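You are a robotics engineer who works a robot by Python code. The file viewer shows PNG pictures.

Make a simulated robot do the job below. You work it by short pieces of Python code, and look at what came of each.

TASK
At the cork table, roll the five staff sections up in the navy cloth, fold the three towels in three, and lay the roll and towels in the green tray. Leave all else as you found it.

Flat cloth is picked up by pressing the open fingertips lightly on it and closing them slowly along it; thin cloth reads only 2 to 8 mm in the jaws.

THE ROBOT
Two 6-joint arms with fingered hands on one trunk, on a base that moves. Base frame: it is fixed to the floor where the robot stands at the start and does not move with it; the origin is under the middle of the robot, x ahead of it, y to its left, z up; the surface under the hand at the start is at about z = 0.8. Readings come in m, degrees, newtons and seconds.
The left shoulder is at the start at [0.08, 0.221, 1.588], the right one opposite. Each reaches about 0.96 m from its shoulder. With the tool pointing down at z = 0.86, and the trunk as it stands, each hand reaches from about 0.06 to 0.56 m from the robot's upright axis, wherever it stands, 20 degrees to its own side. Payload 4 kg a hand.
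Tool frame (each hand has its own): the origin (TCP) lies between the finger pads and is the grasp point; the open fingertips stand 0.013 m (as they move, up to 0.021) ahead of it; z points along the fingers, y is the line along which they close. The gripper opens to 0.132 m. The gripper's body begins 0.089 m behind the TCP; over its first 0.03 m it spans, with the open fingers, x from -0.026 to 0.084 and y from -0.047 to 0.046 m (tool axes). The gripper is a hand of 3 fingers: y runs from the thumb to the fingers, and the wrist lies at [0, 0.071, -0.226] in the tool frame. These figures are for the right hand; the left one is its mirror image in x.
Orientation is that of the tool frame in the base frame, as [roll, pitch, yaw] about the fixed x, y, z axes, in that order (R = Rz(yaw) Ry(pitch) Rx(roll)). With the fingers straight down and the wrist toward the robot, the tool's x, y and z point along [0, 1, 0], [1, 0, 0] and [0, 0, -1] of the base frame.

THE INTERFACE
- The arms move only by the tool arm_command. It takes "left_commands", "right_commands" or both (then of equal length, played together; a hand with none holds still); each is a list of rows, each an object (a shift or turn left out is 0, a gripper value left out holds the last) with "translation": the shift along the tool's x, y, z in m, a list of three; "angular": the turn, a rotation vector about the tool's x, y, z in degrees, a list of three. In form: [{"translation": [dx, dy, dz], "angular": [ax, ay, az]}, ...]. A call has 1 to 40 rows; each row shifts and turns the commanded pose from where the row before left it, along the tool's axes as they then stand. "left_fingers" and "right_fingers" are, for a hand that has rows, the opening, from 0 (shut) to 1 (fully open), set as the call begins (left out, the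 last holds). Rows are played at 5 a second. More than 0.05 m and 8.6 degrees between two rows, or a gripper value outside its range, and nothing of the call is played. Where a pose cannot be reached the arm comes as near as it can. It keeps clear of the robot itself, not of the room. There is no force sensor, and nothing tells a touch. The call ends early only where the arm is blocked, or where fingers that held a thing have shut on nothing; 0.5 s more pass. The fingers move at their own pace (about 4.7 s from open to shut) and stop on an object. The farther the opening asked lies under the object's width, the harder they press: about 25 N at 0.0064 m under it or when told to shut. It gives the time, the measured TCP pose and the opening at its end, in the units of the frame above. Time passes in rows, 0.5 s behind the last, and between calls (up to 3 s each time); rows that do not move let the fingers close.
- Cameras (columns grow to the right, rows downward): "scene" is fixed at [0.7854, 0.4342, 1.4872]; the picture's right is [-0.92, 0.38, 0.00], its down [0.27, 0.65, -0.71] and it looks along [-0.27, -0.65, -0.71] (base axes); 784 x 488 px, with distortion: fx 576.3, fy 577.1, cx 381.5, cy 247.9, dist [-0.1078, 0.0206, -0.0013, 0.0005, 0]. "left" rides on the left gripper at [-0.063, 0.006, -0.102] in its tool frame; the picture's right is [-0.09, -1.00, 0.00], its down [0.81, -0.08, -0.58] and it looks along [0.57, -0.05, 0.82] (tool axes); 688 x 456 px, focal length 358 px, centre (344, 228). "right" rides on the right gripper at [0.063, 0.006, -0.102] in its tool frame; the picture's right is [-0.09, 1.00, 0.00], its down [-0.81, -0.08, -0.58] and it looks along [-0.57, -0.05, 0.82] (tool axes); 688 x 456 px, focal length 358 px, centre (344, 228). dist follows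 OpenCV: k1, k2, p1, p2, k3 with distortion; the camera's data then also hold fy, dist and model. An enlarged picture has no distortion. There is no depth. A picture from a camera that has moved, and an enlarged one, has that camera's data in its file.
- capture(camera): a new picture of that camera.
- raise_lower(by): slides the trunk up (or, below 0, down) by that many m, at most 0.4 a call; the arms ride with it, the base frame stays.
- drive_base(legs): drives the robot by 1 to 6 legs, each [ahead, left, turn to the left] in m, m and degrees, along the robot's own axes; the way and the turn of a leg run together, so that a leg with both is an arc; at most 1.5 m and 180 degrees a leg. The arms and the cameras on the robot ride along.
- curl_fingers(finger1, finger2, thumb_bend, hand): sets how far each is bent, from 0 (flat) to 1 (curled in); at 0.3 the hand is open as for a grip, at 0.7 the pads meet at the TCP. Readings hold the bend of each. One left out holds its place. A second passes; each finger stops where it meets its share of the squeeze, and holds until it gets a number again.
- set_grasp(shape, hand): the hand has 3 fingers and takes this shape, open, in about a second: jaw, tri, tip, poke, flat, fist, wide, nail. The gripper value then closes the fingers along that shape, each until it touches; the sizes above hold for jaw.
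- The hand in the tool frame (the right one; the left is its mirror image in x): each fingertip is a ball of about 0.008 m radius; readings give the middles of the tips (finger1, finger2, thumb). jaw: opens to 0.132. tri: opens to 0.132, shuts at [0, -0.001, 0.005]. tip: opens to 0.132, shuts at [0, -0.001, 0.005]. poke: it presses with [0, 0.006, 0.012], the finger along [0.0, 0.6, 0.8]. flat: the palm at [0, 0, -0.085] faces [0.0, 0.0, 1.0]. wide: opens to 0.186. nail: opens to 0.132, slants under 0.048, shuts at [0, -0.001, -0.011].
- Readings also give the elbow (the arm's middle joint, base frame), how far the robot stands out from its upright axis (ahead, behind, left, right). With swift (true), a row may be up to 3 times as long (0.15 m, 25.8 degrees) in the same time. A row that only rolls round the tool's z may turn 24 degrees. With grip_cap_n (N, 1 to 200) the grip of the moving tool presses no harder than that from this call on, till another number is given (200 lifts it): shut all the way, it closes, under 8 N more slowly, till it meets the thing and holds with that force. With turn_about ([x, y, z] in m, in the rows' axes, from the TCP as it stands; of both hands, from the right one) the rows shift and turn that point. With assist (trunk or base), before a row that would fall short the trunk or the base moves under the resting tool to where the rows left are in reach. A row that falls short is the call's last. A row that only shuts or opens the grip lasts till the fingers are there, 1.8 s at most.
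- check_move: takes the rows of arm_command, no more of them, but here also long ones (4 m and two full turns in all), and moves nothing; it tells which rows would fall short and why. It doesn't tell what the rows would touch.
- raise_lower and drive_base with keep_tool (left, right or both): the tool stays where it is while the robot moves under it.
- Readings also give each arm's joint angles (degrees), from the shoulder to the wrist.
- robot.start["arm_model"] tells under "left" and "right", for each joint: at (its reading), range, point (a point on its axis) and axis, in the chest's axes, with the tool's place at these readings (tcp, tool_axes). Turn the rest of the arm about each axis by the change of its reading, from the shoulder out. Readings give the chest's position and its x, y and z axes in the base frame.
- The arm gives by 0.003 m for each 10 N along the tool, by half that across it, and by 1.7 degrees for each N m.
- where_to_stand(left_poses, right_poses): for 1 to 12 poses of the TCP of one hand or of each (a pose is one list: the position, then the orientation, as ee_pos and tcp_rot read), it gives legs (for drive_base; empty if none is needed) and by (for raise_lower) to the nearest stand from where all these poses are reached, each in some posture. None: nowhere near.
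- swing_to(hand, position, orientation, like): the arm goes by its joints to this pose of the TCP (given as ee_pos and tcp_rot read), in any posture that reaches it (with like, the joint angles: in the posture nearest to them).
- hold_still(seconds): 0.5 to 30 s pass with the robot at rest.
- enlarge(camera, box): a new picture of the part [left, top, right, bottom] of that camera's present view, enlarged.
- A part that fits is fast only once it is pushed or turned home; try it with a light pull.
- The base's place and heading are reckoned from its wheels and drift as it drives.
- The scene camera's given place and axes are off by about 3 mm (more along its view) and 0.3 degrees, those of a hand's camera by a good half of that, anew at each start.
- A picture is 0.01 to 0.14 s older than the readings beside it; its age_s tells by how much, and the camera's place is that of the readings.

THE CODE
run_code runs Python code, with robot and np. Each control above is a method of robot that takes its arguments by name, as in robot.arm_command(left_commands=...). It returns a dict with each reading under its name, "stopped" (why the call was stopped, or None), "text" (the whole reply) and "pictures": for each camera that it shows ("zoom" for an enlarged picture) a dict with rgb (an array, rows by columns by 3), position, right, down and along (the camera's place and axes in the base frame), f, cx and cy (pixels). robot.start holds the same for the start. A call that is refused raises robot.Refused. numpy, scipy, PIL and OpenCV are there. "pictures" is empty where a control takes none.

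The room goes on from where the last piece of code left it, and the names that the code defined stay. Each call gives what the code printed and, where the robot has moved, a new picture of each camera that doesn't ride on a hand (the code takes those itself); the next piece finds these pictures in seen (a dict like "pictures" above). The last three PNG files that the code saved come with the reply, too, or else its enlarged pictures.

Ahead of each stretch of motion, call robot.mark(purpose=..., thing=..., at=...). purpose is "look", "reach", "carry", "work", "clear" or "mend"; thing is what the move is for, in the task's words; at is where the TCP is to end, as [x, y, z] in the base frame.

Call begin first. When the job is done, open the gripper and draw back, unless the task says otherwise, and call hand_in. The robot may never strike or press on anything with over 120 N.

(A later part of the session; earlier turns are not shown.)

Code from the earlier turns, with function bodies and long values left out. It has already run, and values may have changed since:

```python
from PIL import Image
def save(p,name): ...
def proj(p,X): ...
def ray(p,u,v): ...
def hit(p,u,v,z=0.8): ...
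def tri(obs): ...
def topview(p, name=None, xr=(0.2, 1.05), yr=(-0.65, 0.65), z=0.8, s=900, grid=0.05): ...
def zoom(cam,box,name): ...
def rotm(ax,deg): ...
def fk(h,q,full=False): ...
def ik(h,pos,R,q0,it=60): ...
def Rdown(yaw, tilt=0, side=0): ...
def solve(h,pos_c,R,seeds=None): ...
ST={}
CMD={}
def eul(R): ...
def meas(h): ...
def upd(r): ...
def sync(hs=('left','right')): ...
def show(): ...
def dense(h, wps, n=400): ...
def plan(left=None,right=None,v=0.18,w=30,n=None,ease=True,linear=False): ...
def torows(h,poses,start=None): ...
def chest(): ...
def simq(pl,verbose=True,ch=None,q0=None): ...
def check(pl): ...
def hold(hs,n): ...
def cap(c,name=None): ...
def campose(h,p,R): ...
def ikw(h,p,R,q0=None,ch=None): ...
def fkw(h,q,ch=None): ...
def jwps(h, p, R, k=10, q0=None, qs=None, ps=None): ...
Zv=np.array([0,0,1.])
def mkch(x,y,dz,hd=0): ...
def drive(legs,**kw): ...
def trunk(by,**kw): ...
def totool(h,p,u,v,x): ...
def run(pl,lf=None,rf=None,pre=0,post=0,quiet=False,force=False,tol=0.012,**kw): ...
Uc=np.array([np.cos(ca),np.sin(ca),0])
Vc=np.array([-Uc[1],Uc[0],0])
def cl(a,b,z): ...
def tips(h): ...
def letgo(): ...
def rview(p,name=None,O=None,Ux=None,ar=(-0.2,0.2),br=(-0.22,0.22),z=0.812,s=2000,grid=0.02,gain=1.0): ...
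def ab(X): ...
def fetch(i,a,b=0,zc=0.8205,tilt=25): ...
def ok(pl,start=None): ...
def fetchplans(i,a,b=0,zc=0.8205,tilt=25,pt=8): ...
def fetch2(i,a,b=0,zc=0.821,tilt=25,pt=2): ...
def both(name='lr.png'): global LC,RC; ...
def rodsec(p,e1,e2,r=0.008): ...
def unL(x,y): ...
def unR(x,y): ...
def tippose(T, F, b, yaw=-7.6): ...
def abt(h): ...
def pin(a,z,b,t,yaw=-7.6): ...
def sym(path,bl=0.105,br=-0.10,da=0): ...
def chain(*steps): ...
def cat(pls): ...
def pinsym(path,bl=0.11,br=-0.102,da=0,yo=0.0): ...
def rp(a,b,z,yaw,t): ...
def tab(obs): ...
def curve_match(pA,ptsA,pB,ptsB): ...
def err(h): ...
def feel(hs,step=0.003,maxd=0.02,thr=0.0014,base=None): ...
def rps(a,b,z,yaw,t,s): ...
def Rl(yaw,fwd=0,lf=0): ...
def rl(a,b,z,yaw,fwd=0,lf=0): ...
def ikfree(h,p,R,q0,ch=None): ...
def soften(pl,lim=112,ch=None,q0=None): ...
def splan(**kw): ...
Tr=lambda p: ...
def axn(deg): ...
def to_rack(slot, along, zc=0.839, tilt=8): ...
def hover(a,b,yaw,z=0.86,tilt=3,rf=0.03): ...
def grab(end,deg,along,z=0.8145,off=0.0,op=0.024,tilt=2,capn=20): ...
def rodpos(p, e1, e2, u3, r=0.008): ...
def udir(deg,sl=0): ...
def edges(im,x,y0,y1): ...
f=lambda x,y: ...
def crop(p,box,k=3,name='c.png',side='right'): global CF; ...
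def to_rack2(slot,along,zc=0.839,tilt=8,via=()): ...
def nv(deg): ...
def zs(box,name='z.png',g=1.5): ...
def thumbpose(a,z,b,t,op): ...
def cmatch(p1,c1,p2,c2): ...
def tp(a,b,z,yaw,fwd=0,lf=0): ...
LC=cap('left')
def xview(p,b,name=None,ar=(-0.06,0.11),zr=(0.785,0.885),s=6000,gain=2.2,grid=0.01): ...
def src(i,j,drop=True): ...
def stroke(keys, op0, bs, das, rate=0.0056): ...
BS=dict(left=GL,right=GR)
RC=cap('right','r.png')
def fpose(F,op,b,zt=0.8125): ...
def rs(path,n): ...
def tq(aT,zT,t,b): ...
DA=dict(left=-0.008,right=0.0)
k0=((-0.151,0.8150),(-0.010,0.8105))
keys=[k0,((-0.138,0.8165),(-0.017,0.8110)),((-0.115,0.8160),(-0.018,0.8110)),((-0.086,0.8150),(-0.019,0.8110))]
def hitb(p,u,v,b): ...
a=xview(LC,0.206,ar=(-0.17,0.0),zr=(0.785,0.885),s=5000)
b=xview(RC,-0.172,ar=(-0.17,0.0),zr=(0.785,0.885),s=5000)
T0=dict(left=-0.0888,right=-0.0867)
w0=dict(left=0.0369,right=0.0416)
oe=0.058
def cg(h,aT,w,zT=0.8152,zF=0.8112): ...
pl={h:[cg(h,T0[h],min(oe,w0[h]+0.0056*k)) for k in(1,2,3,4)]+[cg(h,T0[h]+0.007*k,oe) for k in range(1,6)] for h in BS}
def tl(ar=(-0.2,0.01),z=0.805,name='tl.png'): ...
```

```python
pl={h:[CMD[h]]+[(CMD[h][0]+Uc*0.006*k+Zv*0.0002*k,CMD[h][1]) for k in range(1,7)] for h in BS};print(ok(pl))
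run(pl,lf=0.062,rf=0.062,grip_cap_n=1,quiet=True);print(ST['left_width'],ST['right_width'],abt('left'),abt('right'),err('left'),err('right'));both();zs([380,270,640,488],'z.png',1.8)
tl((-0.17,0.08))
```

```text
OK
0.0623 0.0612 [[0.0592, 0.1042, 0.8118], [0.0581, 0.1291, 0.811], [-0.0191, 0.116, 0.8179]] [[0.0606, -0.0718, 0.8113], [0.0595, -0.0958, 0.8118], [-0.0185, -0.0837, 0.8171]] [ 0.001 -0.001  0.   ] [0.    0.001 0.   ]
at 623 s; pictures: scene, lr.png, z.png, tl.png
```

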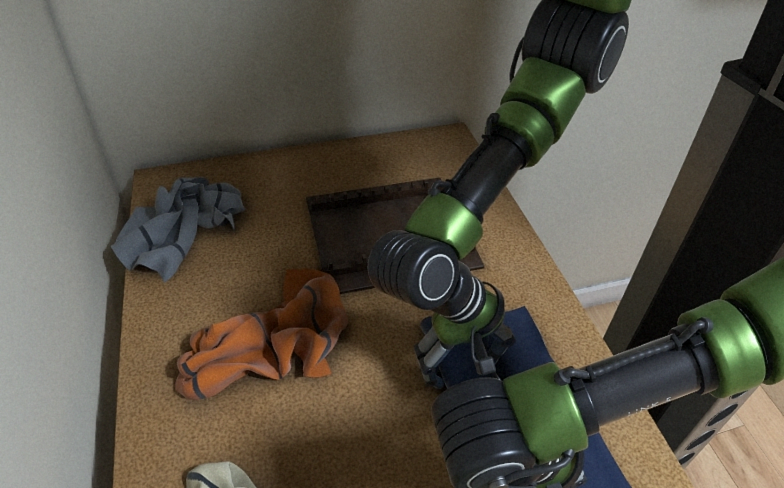

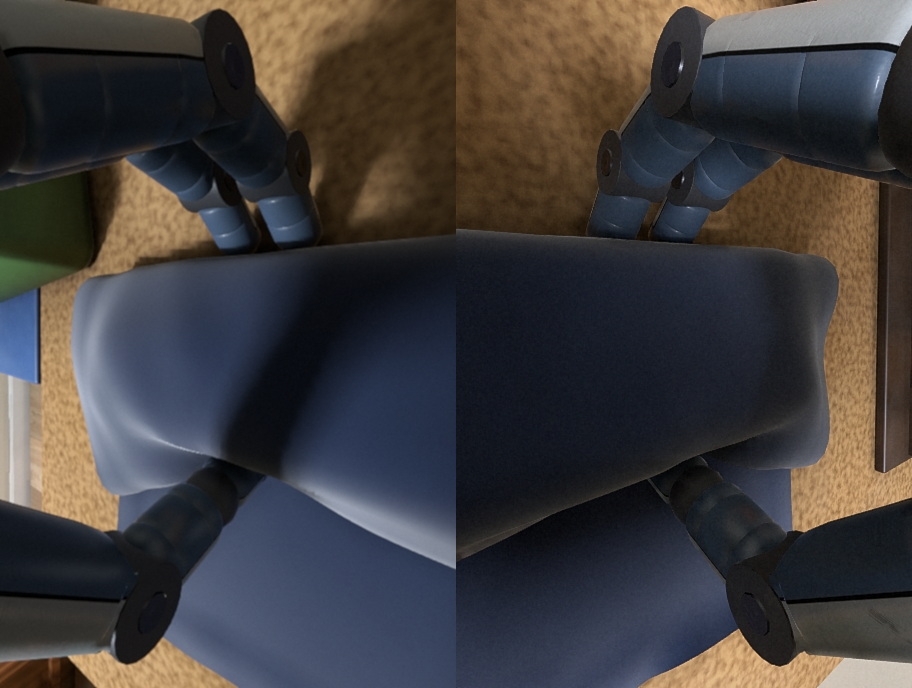

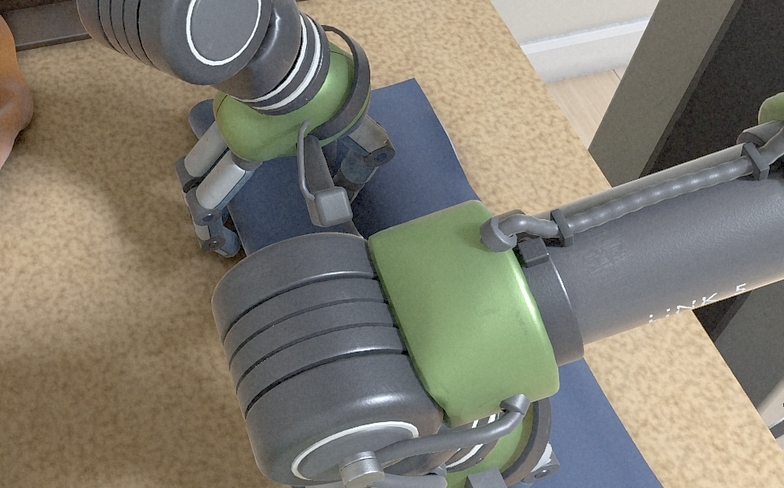

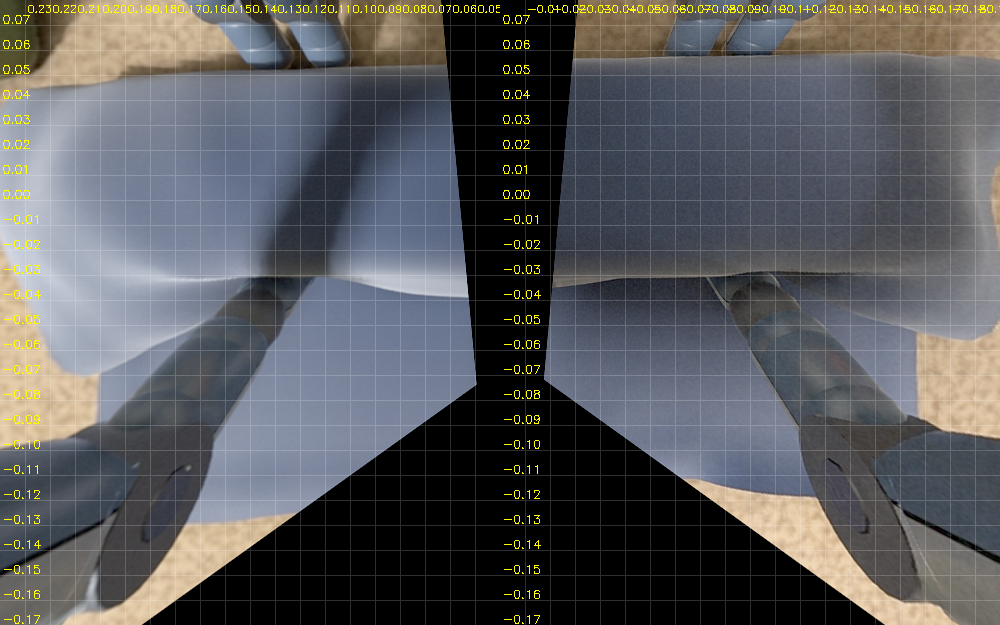

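```python
pl=plan(left=[(CMD['left'][0]+Vc*0.06-Zv*0.0015+Uc*0.001,CMD['left'][1])],right=[(CMD['right'][0]-Vc*0.055-Zv*0.001+Uc*0.001,CMD['right'][1])],v=0.04);print(ok(pl))
robot.mark(purpose='work',thing='roll',at=pl['left'][-1][0].tolist())
run(pl,grip_cap_n=10,quiet=True);print(ST['left_width'],ST['right_width'],abt('left'),abt('right'),err('left'),err('right'));both();zs([380,270,640,488],'z.png',1.8)
a=rview(LC,ar=(-0.17,0.08),br=(0.08,0.28),z=0.805,s=2500,gain=1.8,grid=0.01);b=rview(RC,ar=(-0.17,0.08),br=(-0.24,-0.04),z=0.805,s=2500,gain=1.8,grid=0.01);n=min(len(a),len(b))
Image.fromarray(np.hstack([a[:n],b[:n]])).save('tl.png')
```

```text
OK
0.0616 0.0616 [[0.0599, 0.1643, 0.8096], [0.0589, 0.1892, 0.8088], [-0.0184, 0.1761, 0.8157]] [[0.0622, -0.1272, 0.8104], [0.0612, -0.1512, 0.8109], [-0.0179, -0.1386, 0.8167]] [ 0.    -0.001 -0.   ] [0.001 0.001 0.   ]
at 626 s; pictures: scene, lr.png, z.png, tl.png
```

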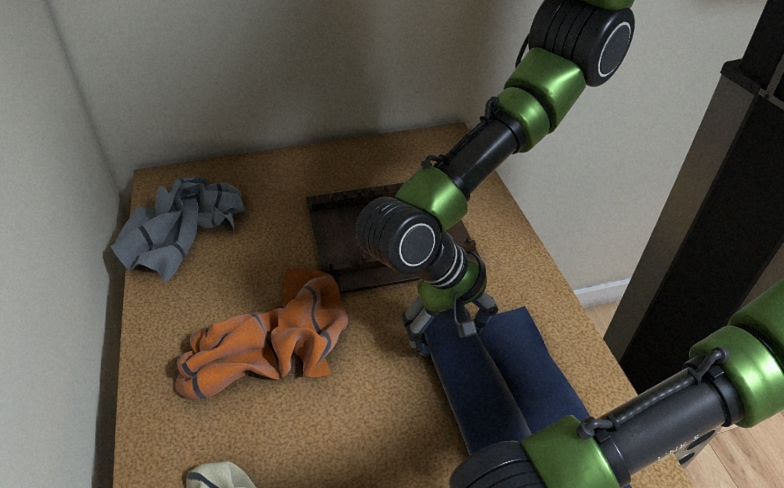

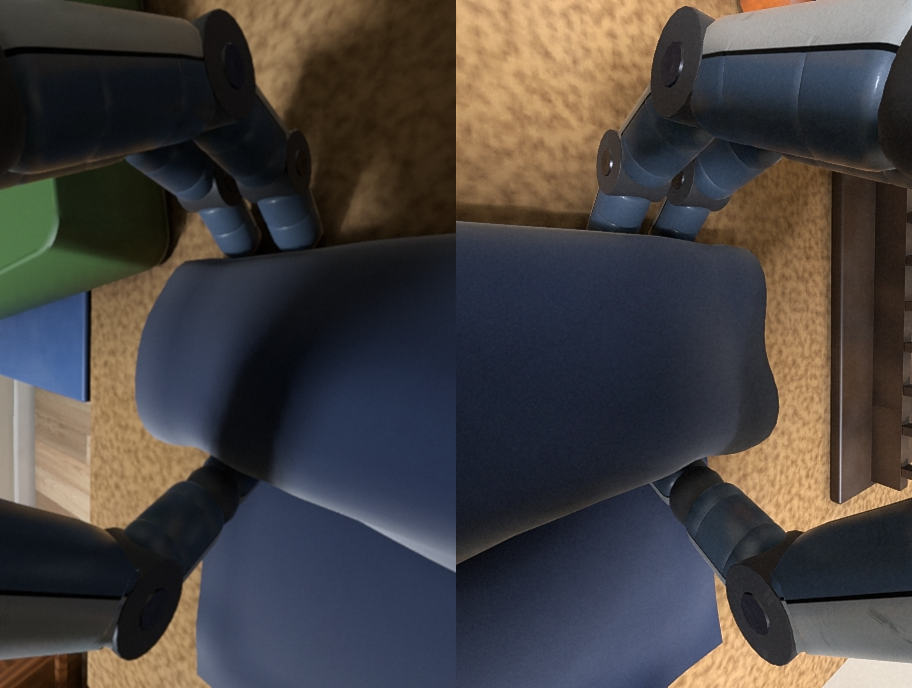

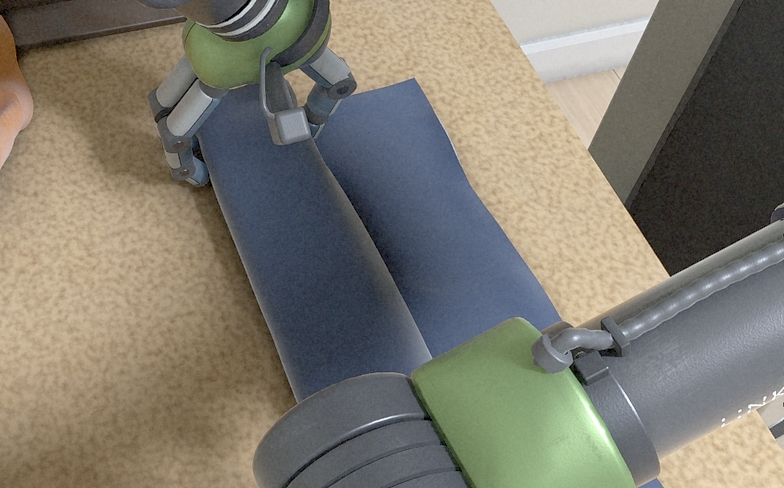

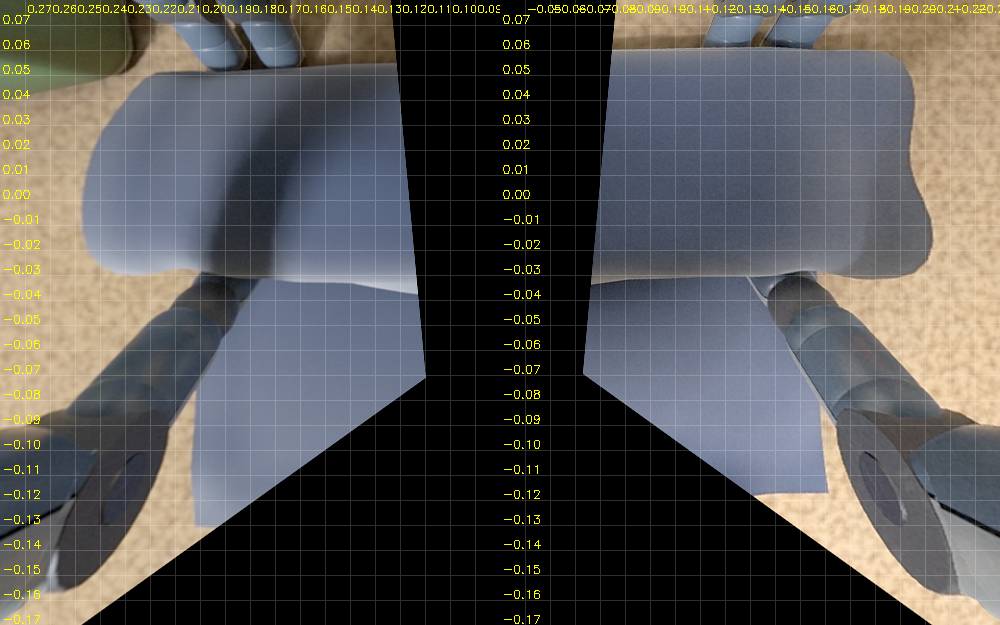

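```python
BS2=dict(left=0.125,right=-0.092);DA=dict(left=-0.003,right=0.0)
def fp2(F,op,t,b):
    d=op+0.016;return tippose((F[0]-d*np.cos(np.radians(t)),F[1]-d*np.sin(np.radians(t))),F,b)[0]
b0=dict(left=0.176,right=-0.139)
pl=splan(**{h:[fp2((0.066+DA[h],0.8125),0.078,-3,b0[h]+(BS2[h]-b0[h])*0.15),fp2((0.066+DA[h],0.816),0.085,-1.5,BS2[h])] for h in BS},n=7)
run(pl,lf=0.085,rf=0.085,grip_cap_n=12,quiet=True);print(abt('left'),abt('right'));both('a.png')
Fp=[((0.056,0.822),3),((0.049,0.835),8),((0.036,0.8445),11),((0.015,0.8475),11),((-0.015,0.8475),10),((-0.045,0.846),9)]
pl=splan(**{h:[fp2((F[0]+DA[h],F[1]),0.085,t,BS2[h]) for F,t in Fp] for h in BS},v=0.055);print(ok(pl))
robot.mark(purpose='work',thing='roll',at=pl['left'][-1][0].tolist())
run(pl,quiet=True);print(ST['left_width'],ST['right_width'],abt('left'),abt('right'),err('left'),err('right'));both();zs([400,270,660,488],'z.png',1.8);tl((-0.17,0.05))
```

```text
[[0.0635, 0.1126, 0.8165], [0.0634, 0.1373, 0.8182], [-0.0386, 0.124, 0.8166]] [[0.0664, -0.0793, 0.8155], [0.0656, -0.1035, 0.8152], [-0.0367, -0.0912, 0.8196]]
OK
0.0857 0.0849 [[-0.0467, 0.1123, 0.8459], [-0.048, 0.1363, 0.845], [-0.1487, 0.1238, 0.8302]] [[-0.0445, -0.0793, 0.8453], [-0.0434, -0.103, 0.8462], [-0.1462, -0.0917, 0.8304]] [ 0.    -0.001 -0.   ] [0.001 0.    0.   ]
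at 633 s; pictures: scene, lr.png, z.png, tl.png
```

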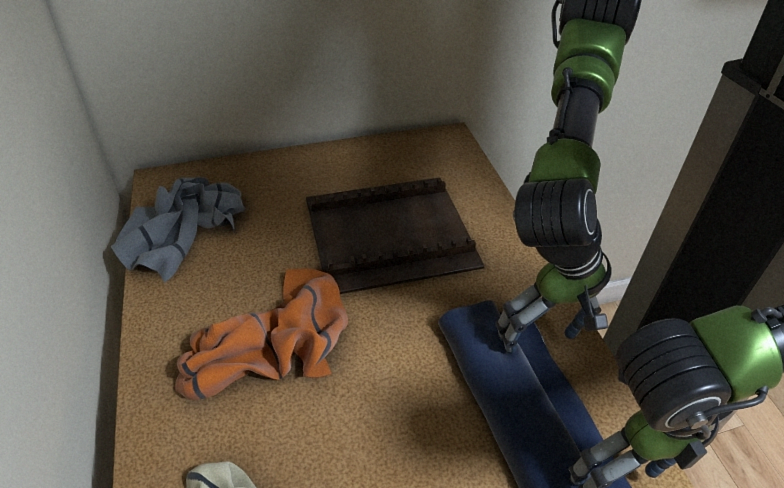

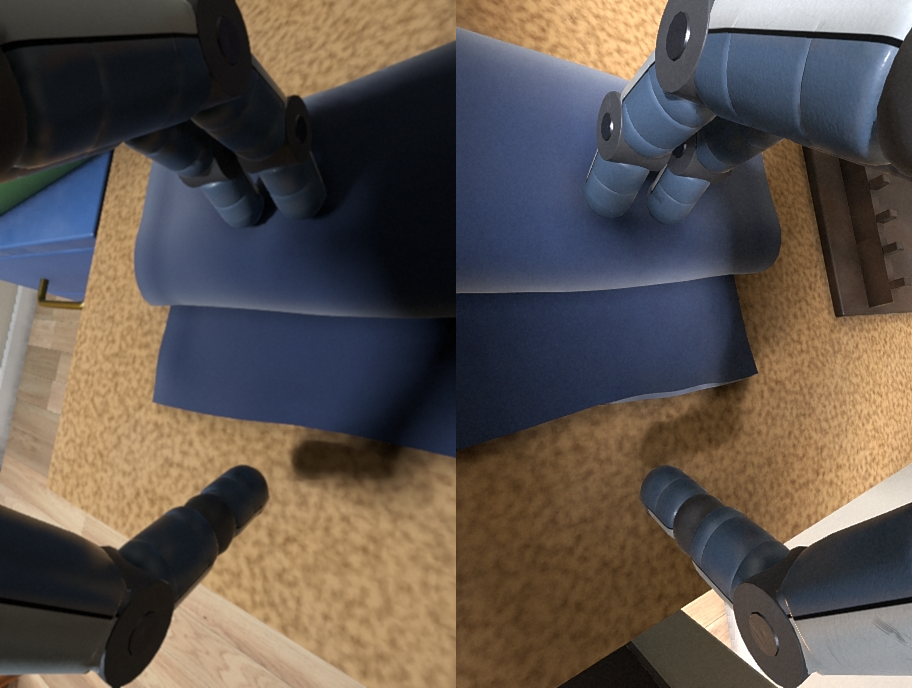

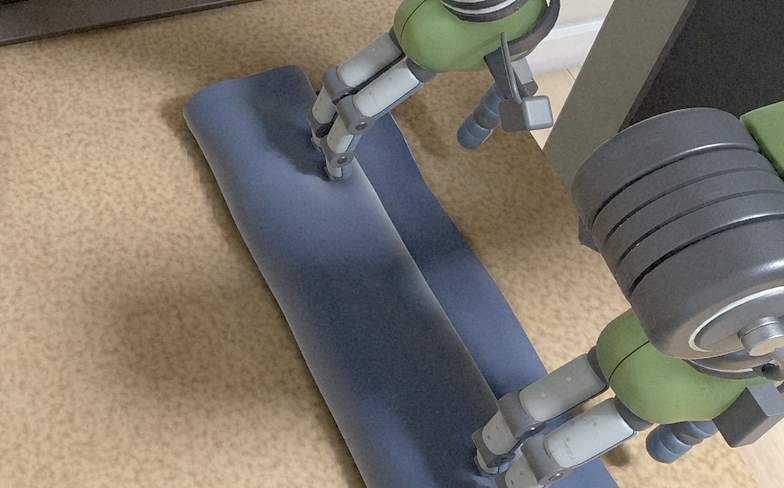

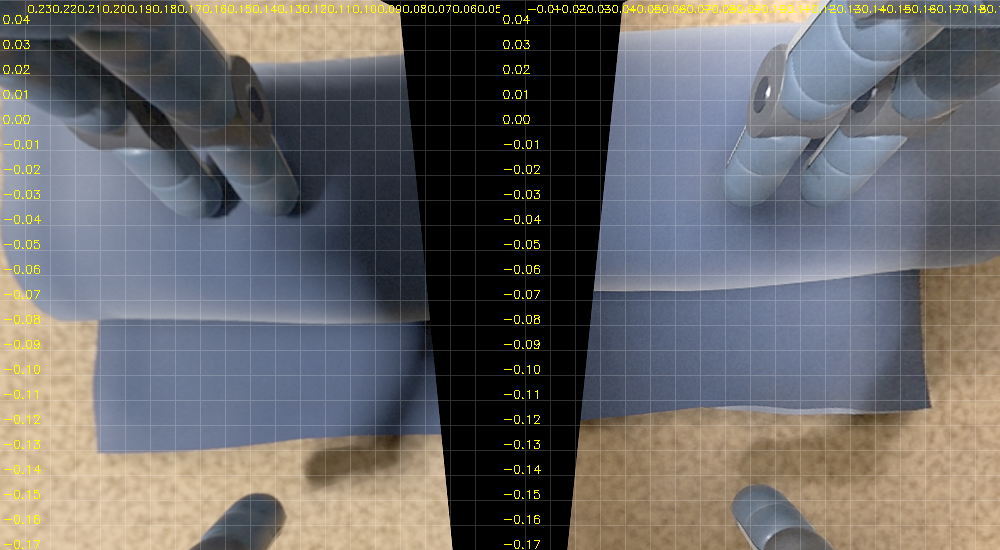

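```python
Z=zoom('scene',[400,270,660,488],'z.png')
for (u,v) in [(183,110),(225,210),(275,310),(360,480)]:
    print('far',[ab(hit(Z,u,v,z)).round(3).tolist() for z in (0.815,0.825)])
for (u,v) in [(300,68),(365,175),(420,270),(495,395)]:
    print('near',[ab(hit(Z,u,v,z)).round(3).tolist() for z in (0.825,0.835,0.845)])
for (x,y) in [(460,28),(590,72)]:
    print('R far',[ab(hit(RC,*unR(x,y),z)).round(3).tolist() for z in (0.82,0.83,0.84)])
for (x,y) in [(450,42),(330,88)]:
    print('L far',[ab(hit(LC,*unL(x,y),z)).round(3).tolist() for z in (0.82,0.83,0.84)])
a=xview(LC,0.208,ar=(-0.13,0.04),zr=(0.785,0.865),s=5000);b=xview(RC,-0.168,ar=(-0.13,0.04),zr=(0.785,0.865),s=5000)
Image.fromarray(np.vstack([a,b])).save('x.png')
```

```text
far [[0.032, -0.171, 0.815], [0.036, -0.164, 0.825]]
far [[0.033, -0.088, 0.815], [0.036, -0.082, 0.825]]
far [[0.028, -0.014, 0.815], [0.031, -0.009, 0.825]]
far [[0.022, 0.092, 0.815], [0.025, 0.096, 0.825]]
near [[-0.055, -0.177, 0.825], [-0.051, -0.17, 0.835], [-0.046, -0.163, 0.845]]
near [[-0.061, -0.083, 0.825], [-0.056, -0.077, 0.835], [-0.052, -0.071, 0.845]]
near [[-0.064, -0.011, 0.825], [-0.059, -0.006, 0.835], [-0.054, -0.001, 0.845]]
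near [[-0.068, 0.072, 0.825], [-0.063, 0.075, 0.835], [-0.059, 0.079, 0.845]]
R far [[0.022, -0.047, 0.82], [0.012, -0.046, 0.83], [0.001, -0.044, 0.84]]
R far [[0.023, -0.093, 0.82], [0.012, -0.088, 0.83], [0.002, -0.083, 0.84]]
L far [[0.014, 0.078, 0.82], [0.004, 0.077, 0.83], [-0.006, 0.076, 0.84]]
L far [[0.011, 0.119, 0.82], [0.001, 0.115, 0.83], [-0.008, 0.11, 0.84]]
at 633 s; pictures: z.png, x.png
```

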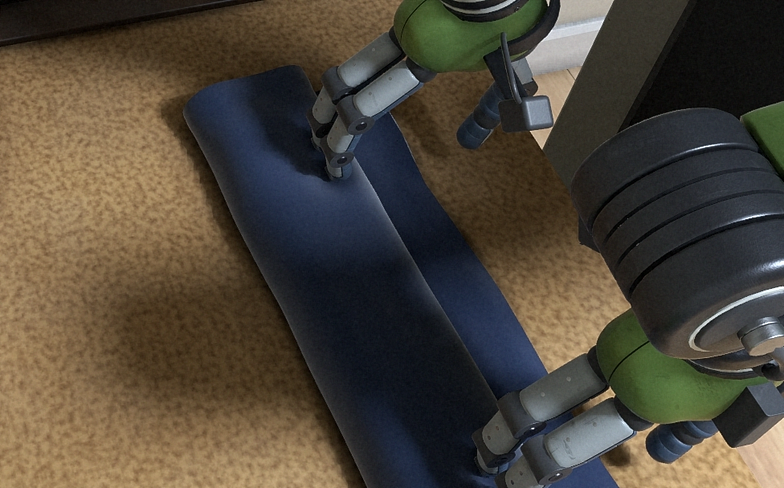

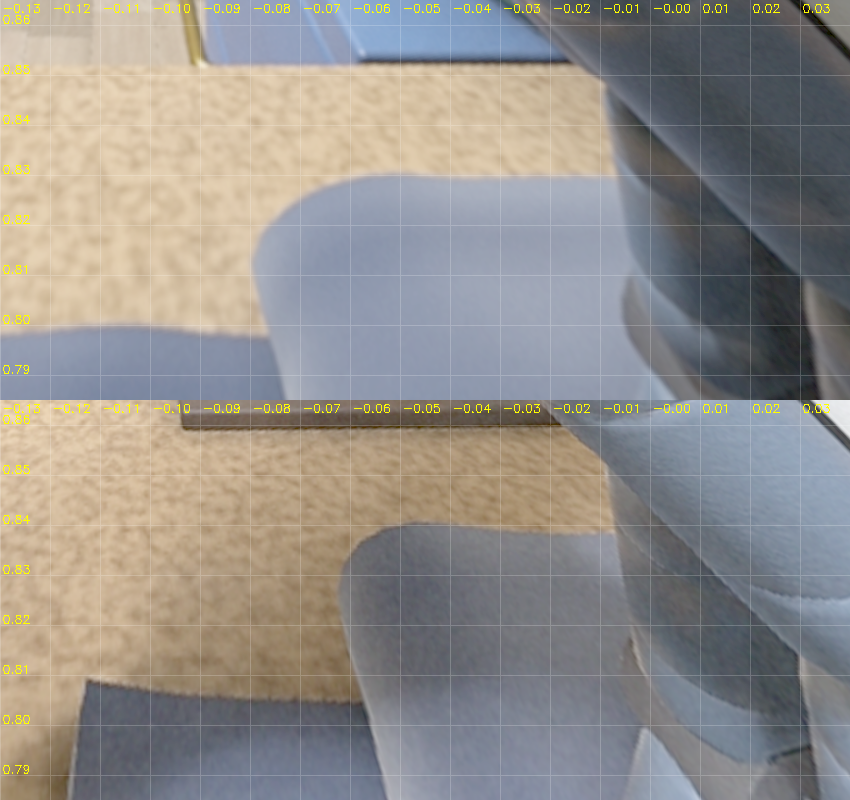

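```python
print(robot.start.keys()); print(ST.get('text','')[:1500])
c,A=chest()
for dz in (0,0.05,0.09,0.12):
    ch=(c+[0,0,dz],A);row=[]
    for a in (0.06,0.0,-0.06,-0.11):
        for t in (-22,48):
            r=[]
            for h in BS:
                q,e=ikfree(h,cl(a,BS[h],0.826 if t<0 else 0.838),Rdown(-7.6,t),np.array(ST[h+'_joint angles'],float),ch);r.append((int(q[5]),int(q[3]),round(e,3)))
            row.append((a,t,r))
    print(dz);[print('  ',x) for x in row]
```

```text
dict_keys(['stopped', 'text', 'time_s', 'left_ee_pos', 'left_tcp_rot', 'left_width', 'left_shape', 'left_bend', 'left_fingertips', 'left_joint angles', 'left_elbow', 'right_ee_pos', 'right_tcp_rot', 'right_width', 'right_shape', 'right_bend', 'right_fingertips', 'right_joint angles', 'right_elbow', 'trunk travel left (down, up)', 'robot x, y, heading', 'stands out', 'chest position', 'chest axes', 'pictures', 'arm_model'])

0
   (0.06, -22, [(-101, 2, np.float64(0.008)), (-104, 11, np.float64(0.003))])
   (0.06, 48, [(-61, 91, np.float64(0.0)), (-67, 85, np.float64(0.0))])
   (0.0, -22, [(-123, 45, np.float64(0.0)), (-115, 45, np.float64(0.0))])
   (0.0, 48, [(-58, 95, np.float64(0.0)), (-67, 88, np.float64(0.0))])
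   (-0.06, -22, [(-127, 61, np.float64(0.0)), (-116, 59, np.float64(0.0))])
   (-0.06, 48, [(-54, 98, np.float64(0.0)), (-69, 90, np.float64(0.0))])
   (-0.11, -22, [(-128, 70, np.float64(0.0)), (-114, 67, np.float64(0.0))])
   (-0.11, 48, [(-50, 100, np.float64(0.0)), (-71, 90, np.float64(0.0))])
0.05
   (0.06, -22, [(-111, 22, np.float64(0.048)), (-107, 22, np.float64(0.044))])
   (0.06, 48, [(-53, 78, np.float64(0.0)), (-58, 72, np.float64(0.0))])
   (0.0, -22, [(-108, 22, np.float64(0.012)), (-102, 22, np.float64(0.012))])
   (0.0, 48, [(-50, 83, np.float64(0.0)), (-59, 75, np.float64(0.0))])
   (-0.06, -22, [(-114, 41, np.float64(0.0)), (-105, 37, np.float64(0.0))])
   (-0.06, 48, [(-46, 86, np.float64(0.0)), (-60, 77, np.float64(0.0))])
   (-0.11, -22, [(-117, 53, np.float64(0.0)), (-105, 49, np.float64(0.0))])
   (-0.11, 48, [(-43, 88, np.float64(0.0)), (-62, 77, np.float64(0.0))])
0.09
   (0.06, -22, [(-110, 22, np.float64(0.079)), (-105, 22, np.float64(0.076))])
   (0.06, 48, [(-45, 66, np.float64(0.0)), (-50, 59, np.float64(0.0))])
   (0.0, -22, [(-106, 22, np.float64(0.045)), (-101, 22, np.float64(0.046))])
   (0.0, 48, [(-43, 72, np.float64(0.0)), (-51, 63, np.float64(0.0))])
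   (-0.06, -22, [(-102, 22, np.float64(0.014)), (-96, 22, np.float64(0.02))])
   (-0.06, 48, [(-40, 75, np.float64(0.0)), (-53, 65, np.float64(0.0))])
   (-0.11, -22, [(-104, 32, np.float64(0.0)), (-92, 20, np.float64(0.0))])
   (-0.11, 48, [(-37, 77, np.float64(0.0)), (-55, 65, np.float64(0.0))])
0.12
   (0.06, -22, [(-108, 22, np.float64(0.103)), (-104, 22, np.float64(0.101))])
   (0.06, 48, [(-39, 55, np.float64(0.0)), (-42, 46, np.float64(0.0))])
   (0.0, -22, [(-105, 22, np.float64(0.07)), (-100, 22, np.float64(0.072))])
   (0.0, 48, [(-37, 62, np.float64(0.0)), (-44, 51, np.float64(0.0))])
   (-0.06, -22, [(-101, 22, np.float64(0.04)), (-95, 22, np.float64(0.046))])
   (-0.06, 48, [(-34, 65, np.float64(0.0)), (-46, 54, np.float64(0.0))])
   (-0.11, -22, [(-98, 22, np.float64(0.018)), (-91, 22, np.float64(0.028))])
   (-0.11, 48, [(-32, 67, np.float64(0.0)), (-48, 54, np.float64(0.0))])
at 633 s; pictures: none, as the robot has not moved
```

```python
BO=dict(left=0.155,right=-0.118);DA=dict(left=-0.014,right=0.0)
k0=((-0.089,0.8148),(0.049,0.8108))
robot.mark(purpose='reach',thing='roll',at=cl(-0.034,0.155,0.817).tolist())
pl=splan(**{h:[rp(-0.088,BS2[h],0.86,-7.6,8),rp(-0.04+DA[h],BO[h],0.868,-7.6,7),rp(-0.02+DA[h],BO[h],0.85,-7.6,3),tippose((k0[0][0]+DA[h],k0[0][1]),(k0[1][0]+DA[h],k0[1][1]),BO[h])[0]] for h in BS},n=11);print(ok(pl))
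run(pl,lf=0.122,rf=0.122,quiet=True);print(ST['left_width'],ST['right_width'],abt('left'),abt('right'),err('left'),err('right'));both('a.png')
keys=[k0,((-0.075,0.8150),(0.037,0.8112)),((-0.055,0.8148),(0.036,0.8110)),((-0.032,0.8145),(0.036,0.8110))]
pl,oe=stroke(keys,0.122,BO,DA);print(len(pl['left']),oe,ok(pl))
robot.mark(purpose='work',thing='roll',at=pl['left'][-1][0].tolist())
run(pl,lf=oe,rf=oe,grip_cap_n=10,quiet=True);print(ST['left_width'],ST['right_width'],abt('left'),abt('right'),err('left'),err('right'));both();zs([400,270,660,488],'z.png',1.8)
```

```text
OK
0.1227 0.1224 [[0.0363, 0.1416, 0.8113], [0.0355, 0.1658, 0.8128], [-0.1031, 0.154, 0.8116]] [[0.0502, -0.1048, 0.8103], [0.051, -0.1289, 0.8109], [-0.0895, -0.1173, 0.8167]] [ 0.001 -0.001 -0.001] [0.002 0.001 0.   ]
13 0.05209001395212076 OK
0.041 0.0458 [[0.0187, 0.1428, 0.8104], [0.0157, 0.1658, 0.8099], [-0.0417, 0.1543, 0.8141]] [[0.0324, -0.1049, 0.809], [0.0322, -0.1295, 0.8105], [-0.0313, -0.1175, 0.8158]] [ 0.    -0.001 -0.   ] [0.001 0.001 0.   ]
at 639 s; pictures: scene, a.png, lr.png, z.png
```

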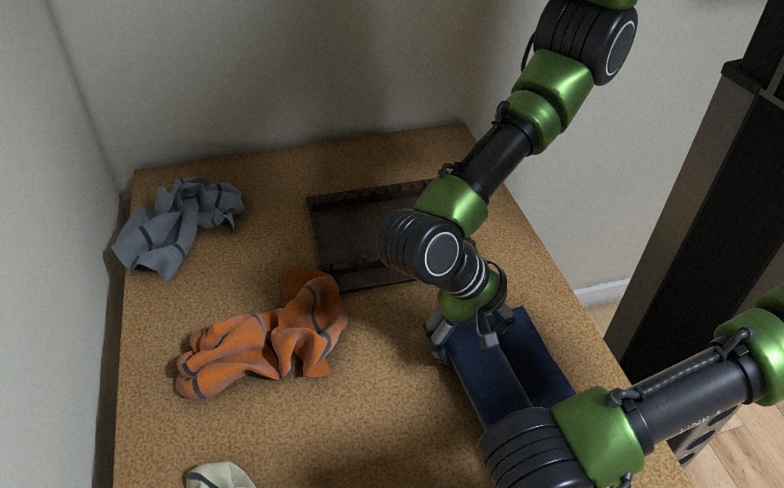

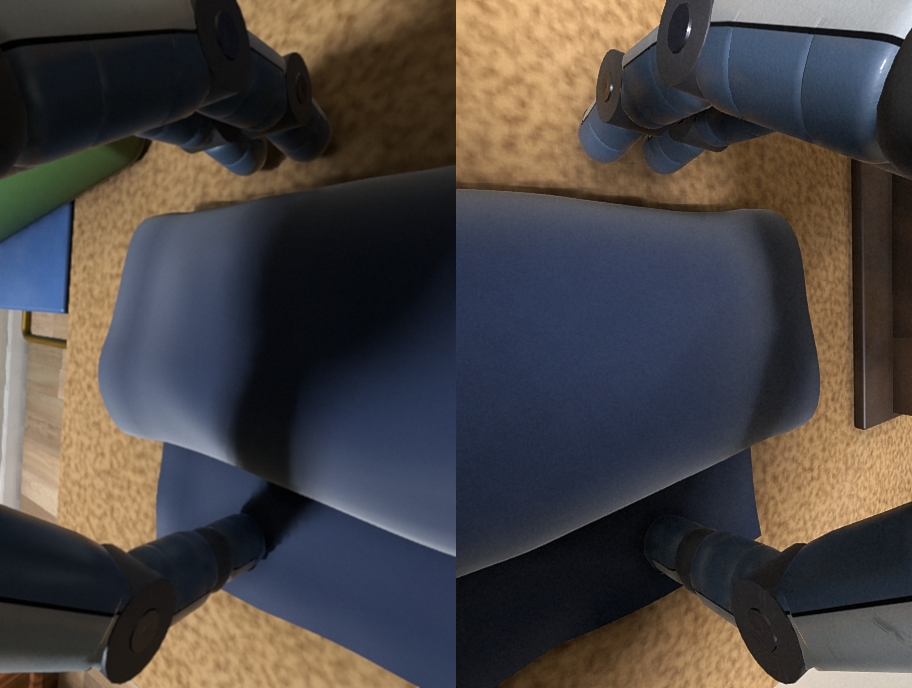

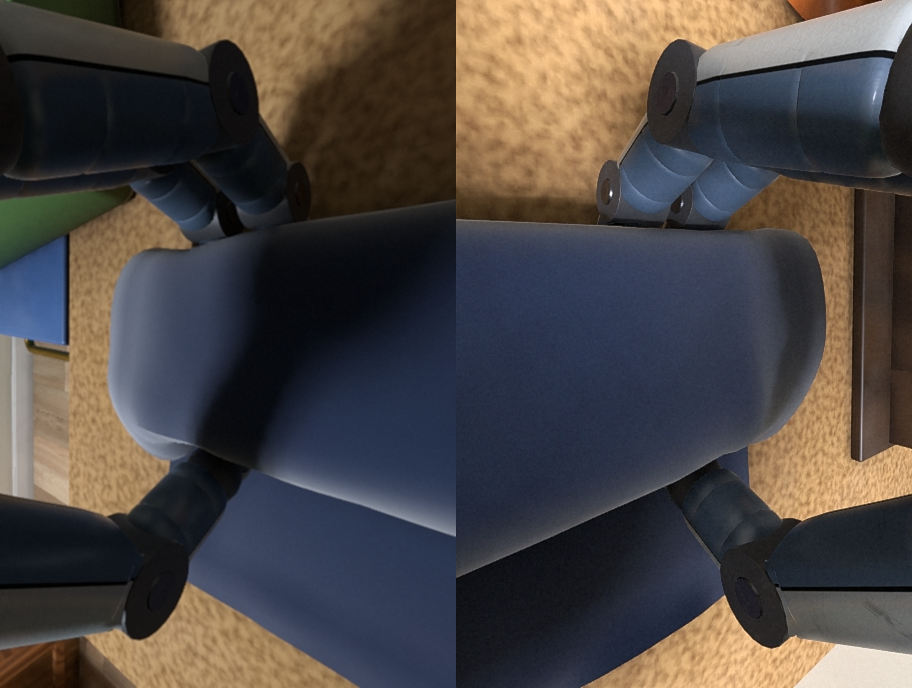

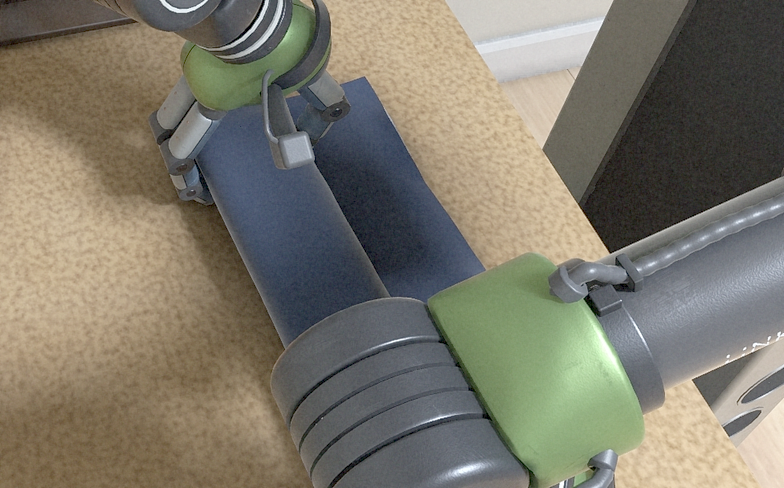

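```python
a=xview(LC,0.208,ar=(-0.13,0.06),zr=(0.785,0.875),s=5000);b=xview(RC,-0.168,ar=(-0.13,0.06),zr=(0.785,0.875),s=5000)
Image.fromarray(np.vstack([a,b])).save('x.png');tl((-0.16,0.06))
Z=zoom('scene',[400,270,660,488],'z.png')
print('far',[[ab(hit(Z,u,v,z)).round(3).tolist() for z in (0.825,0.84)] for u,v in [(250,280),(285,340)]])
print('near',[[ab(hit(Z,u,v,z)).round(3).tolist() for z in (0.835,0.85)] for u,v in [(345,220),(385,290)]])
print('Rfar',[ab(hit(RC,*unR(460,221),z)).round(3).tolist() for z in (0.825,0.84)],'Rnear',[ab(hit(RC,*unR(460,575),z)).round(3).tolist() for z in (0.825,0.84)])
```

```text
far [[[0.038, -0.031, 0.825], [0.043, -0.024, 0.84]], [[0.033, 0.01, 0.825], [0.038, 0.017, 0.84]]]
near [[[-0.03, -0.05, 0.835], [-0.024, -0.042, 0.85]], [[-0.033, 0.001, 0.835], [-0.027, 0.008, 0.85]]]
Rfar [[0.035, -0.062, 0.825], [0.032, -0.061, 0.84]] Rnear [[-0.044, -0.055, 0.825], [-0.035, -0.055, 0.84]]
at 639 s; pictures: x.png, tl.png, z.png
```

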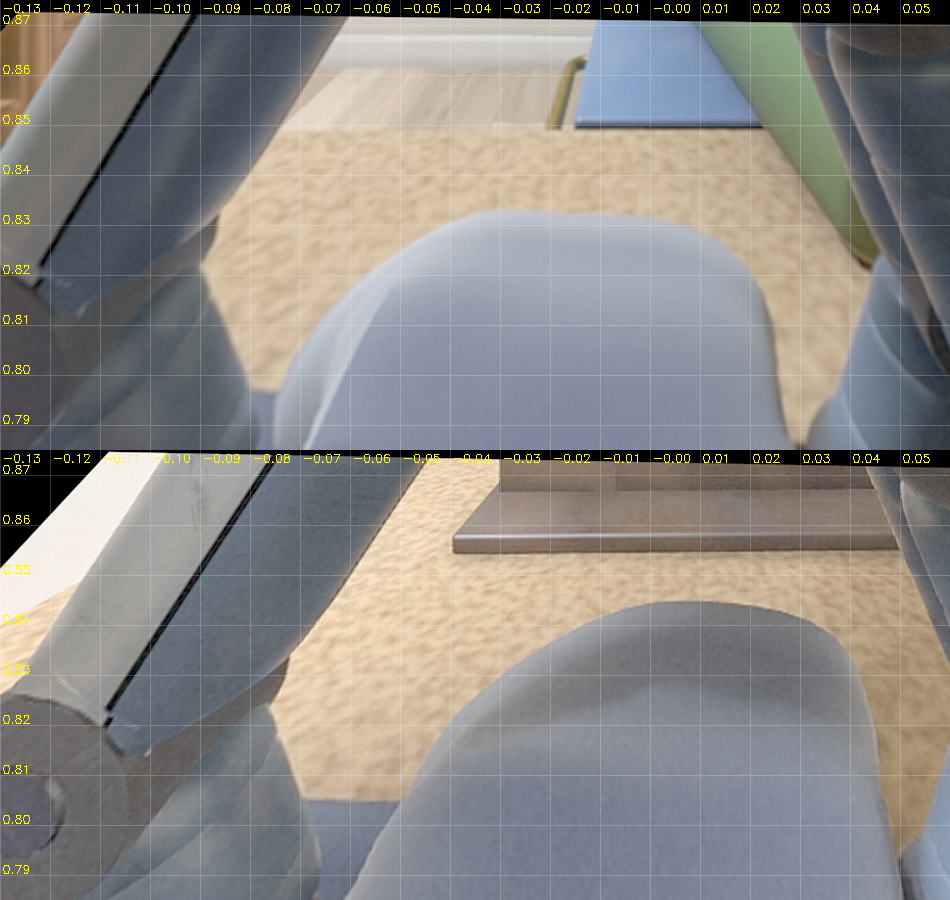

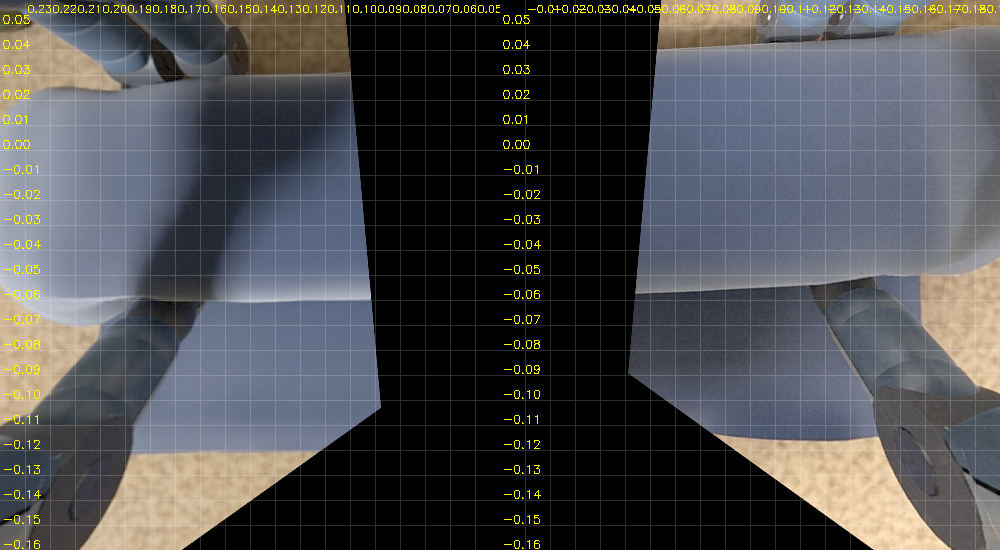

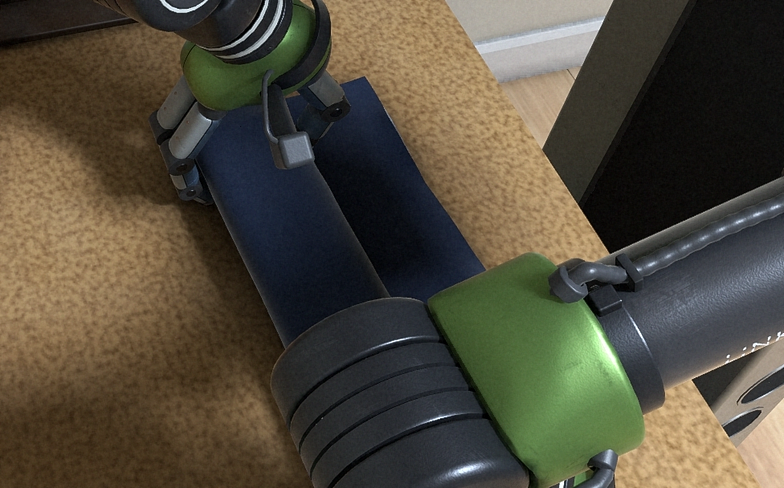

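```python
T0=dict(left=-0.0417,right=-0.0313);w0=dict(left=0.041,right=0.0458);oe=0.094;BI=dict(left=0.135,right=-0.1)
N=10
pl={h:[tippose((T0[h],0.8146),(T0[h]+min(oe,w0[h]+0.0056*k)+0.016,0.8112+0.008*k/N),BO[h]+(BI[h]-BO[h])*max(0,k-3)/(N-3))[0] for k in range(1,N+1)] for h in BS};print(ok(pl))
run(pl,lf=oe,rf=oe,quiet=True);print(ST['left_width'],ST['right_width'],abt('left'),abt('right'),err('left'),err('right'));both();zs([380,270,640,488],'z.png',1.8);tl((-0.16,0.1),z=0.82)
```

```text
OK
0.0946 0.0956 [[0.068, 0.1215, 0.8178], [0.0693, 0.146, 0.8174], [-0.0419, 0.1342, 0.8147]] [[0.0798, -0.0861, 0.8186], [0.0797, -0.1103, 0.8188], [-0.0308, -0.0991, 0.8149]] [ 0.    -0.001 -0.001] [0.001 0.001 0.   ]
at 641 s; pictures: scene, lr.png, z.png, tl.png
```

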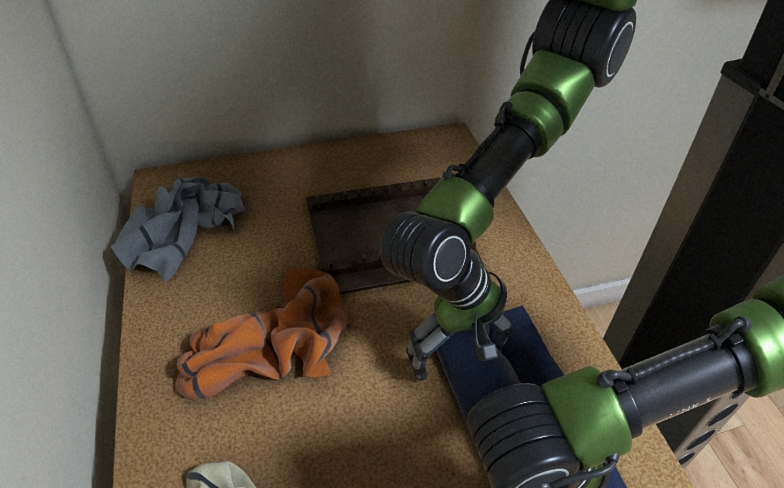

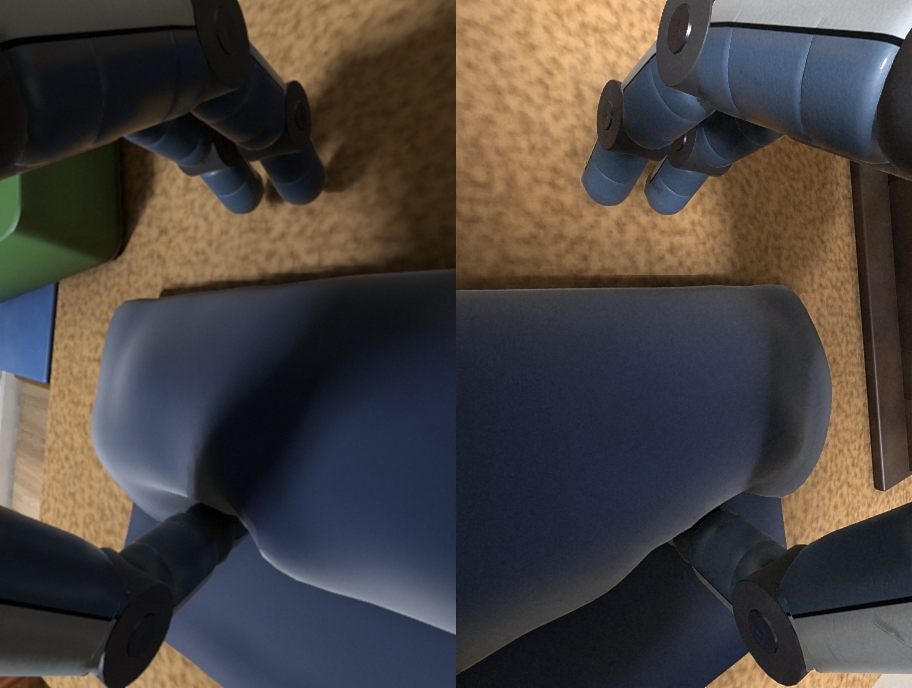

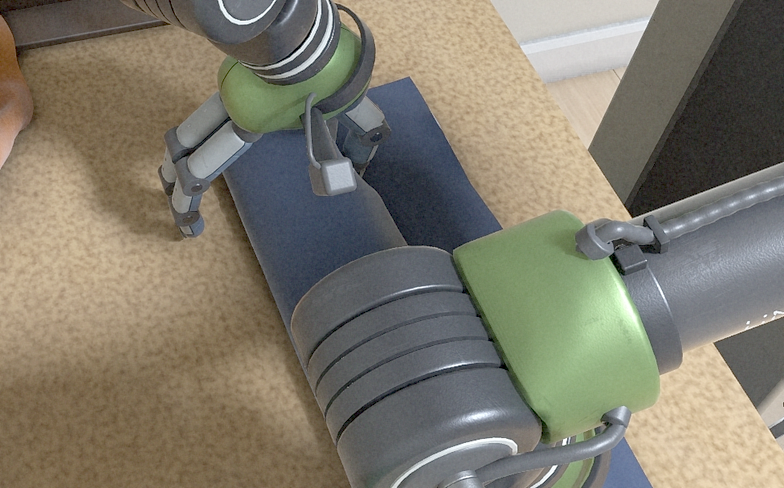

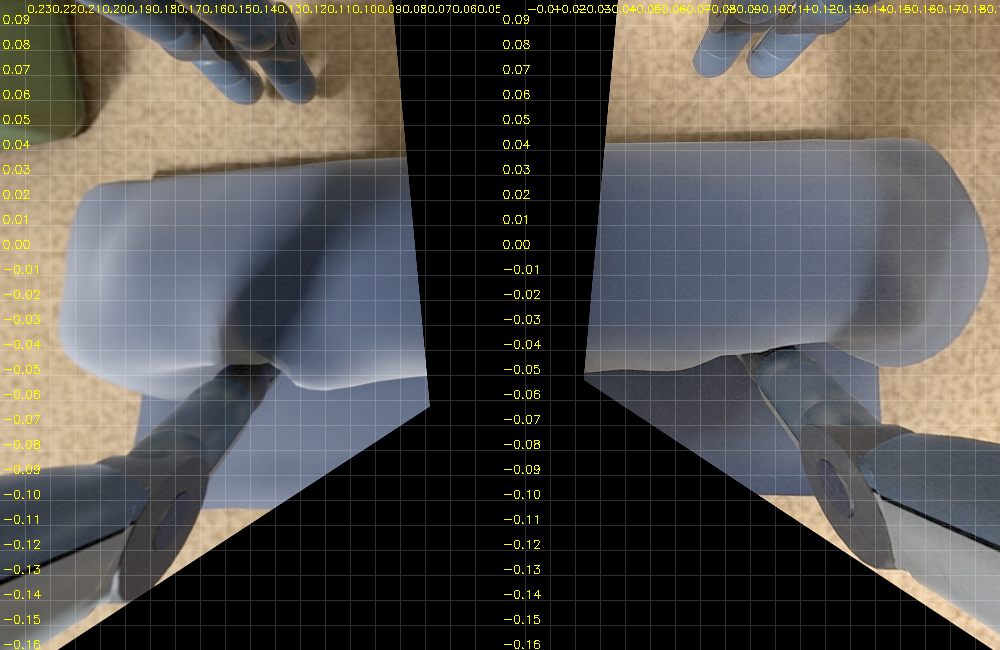

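```python
robot.mark(purpose='look',thing='roll',at=cl(0.025,-0.28,0.878).tolist())
pl=splan(right=[rp(0.012,-0.1,0.8225,-7.6,2),rp(0.002,-0.105,0.84,-7.6,5),rl(0.0,-0.16,0.876,-8,15,6),rl(0.014,-0.225,0.888,-9,24,30),rl(0.025,-0.285,0.878,-10,30,56)],v=0.16,w=36);print(ok(pl))
run(pl,rf=0.122,pre=1,quiet=True);RC=cap('right','r.png');u,v=proj(RC,cl(0.0,-0.17,0.825));print(u,v,ST['left_width'])
ZR=zoom('right',[int(u-130),max(0,int(v-90)),int(u+130),max(0,int(v-90))+172],'z.png');xview(ZR,-0.168,'x.png',ar=(-0.1,0.07),gain=2.6);zs([390,280,600,488],'z.png',1.8)
```

```text
OK
245.2950658424253 50.264526462224126 0.0963
at 645 s; pictures: scene, r.png, x.png, z.png
```

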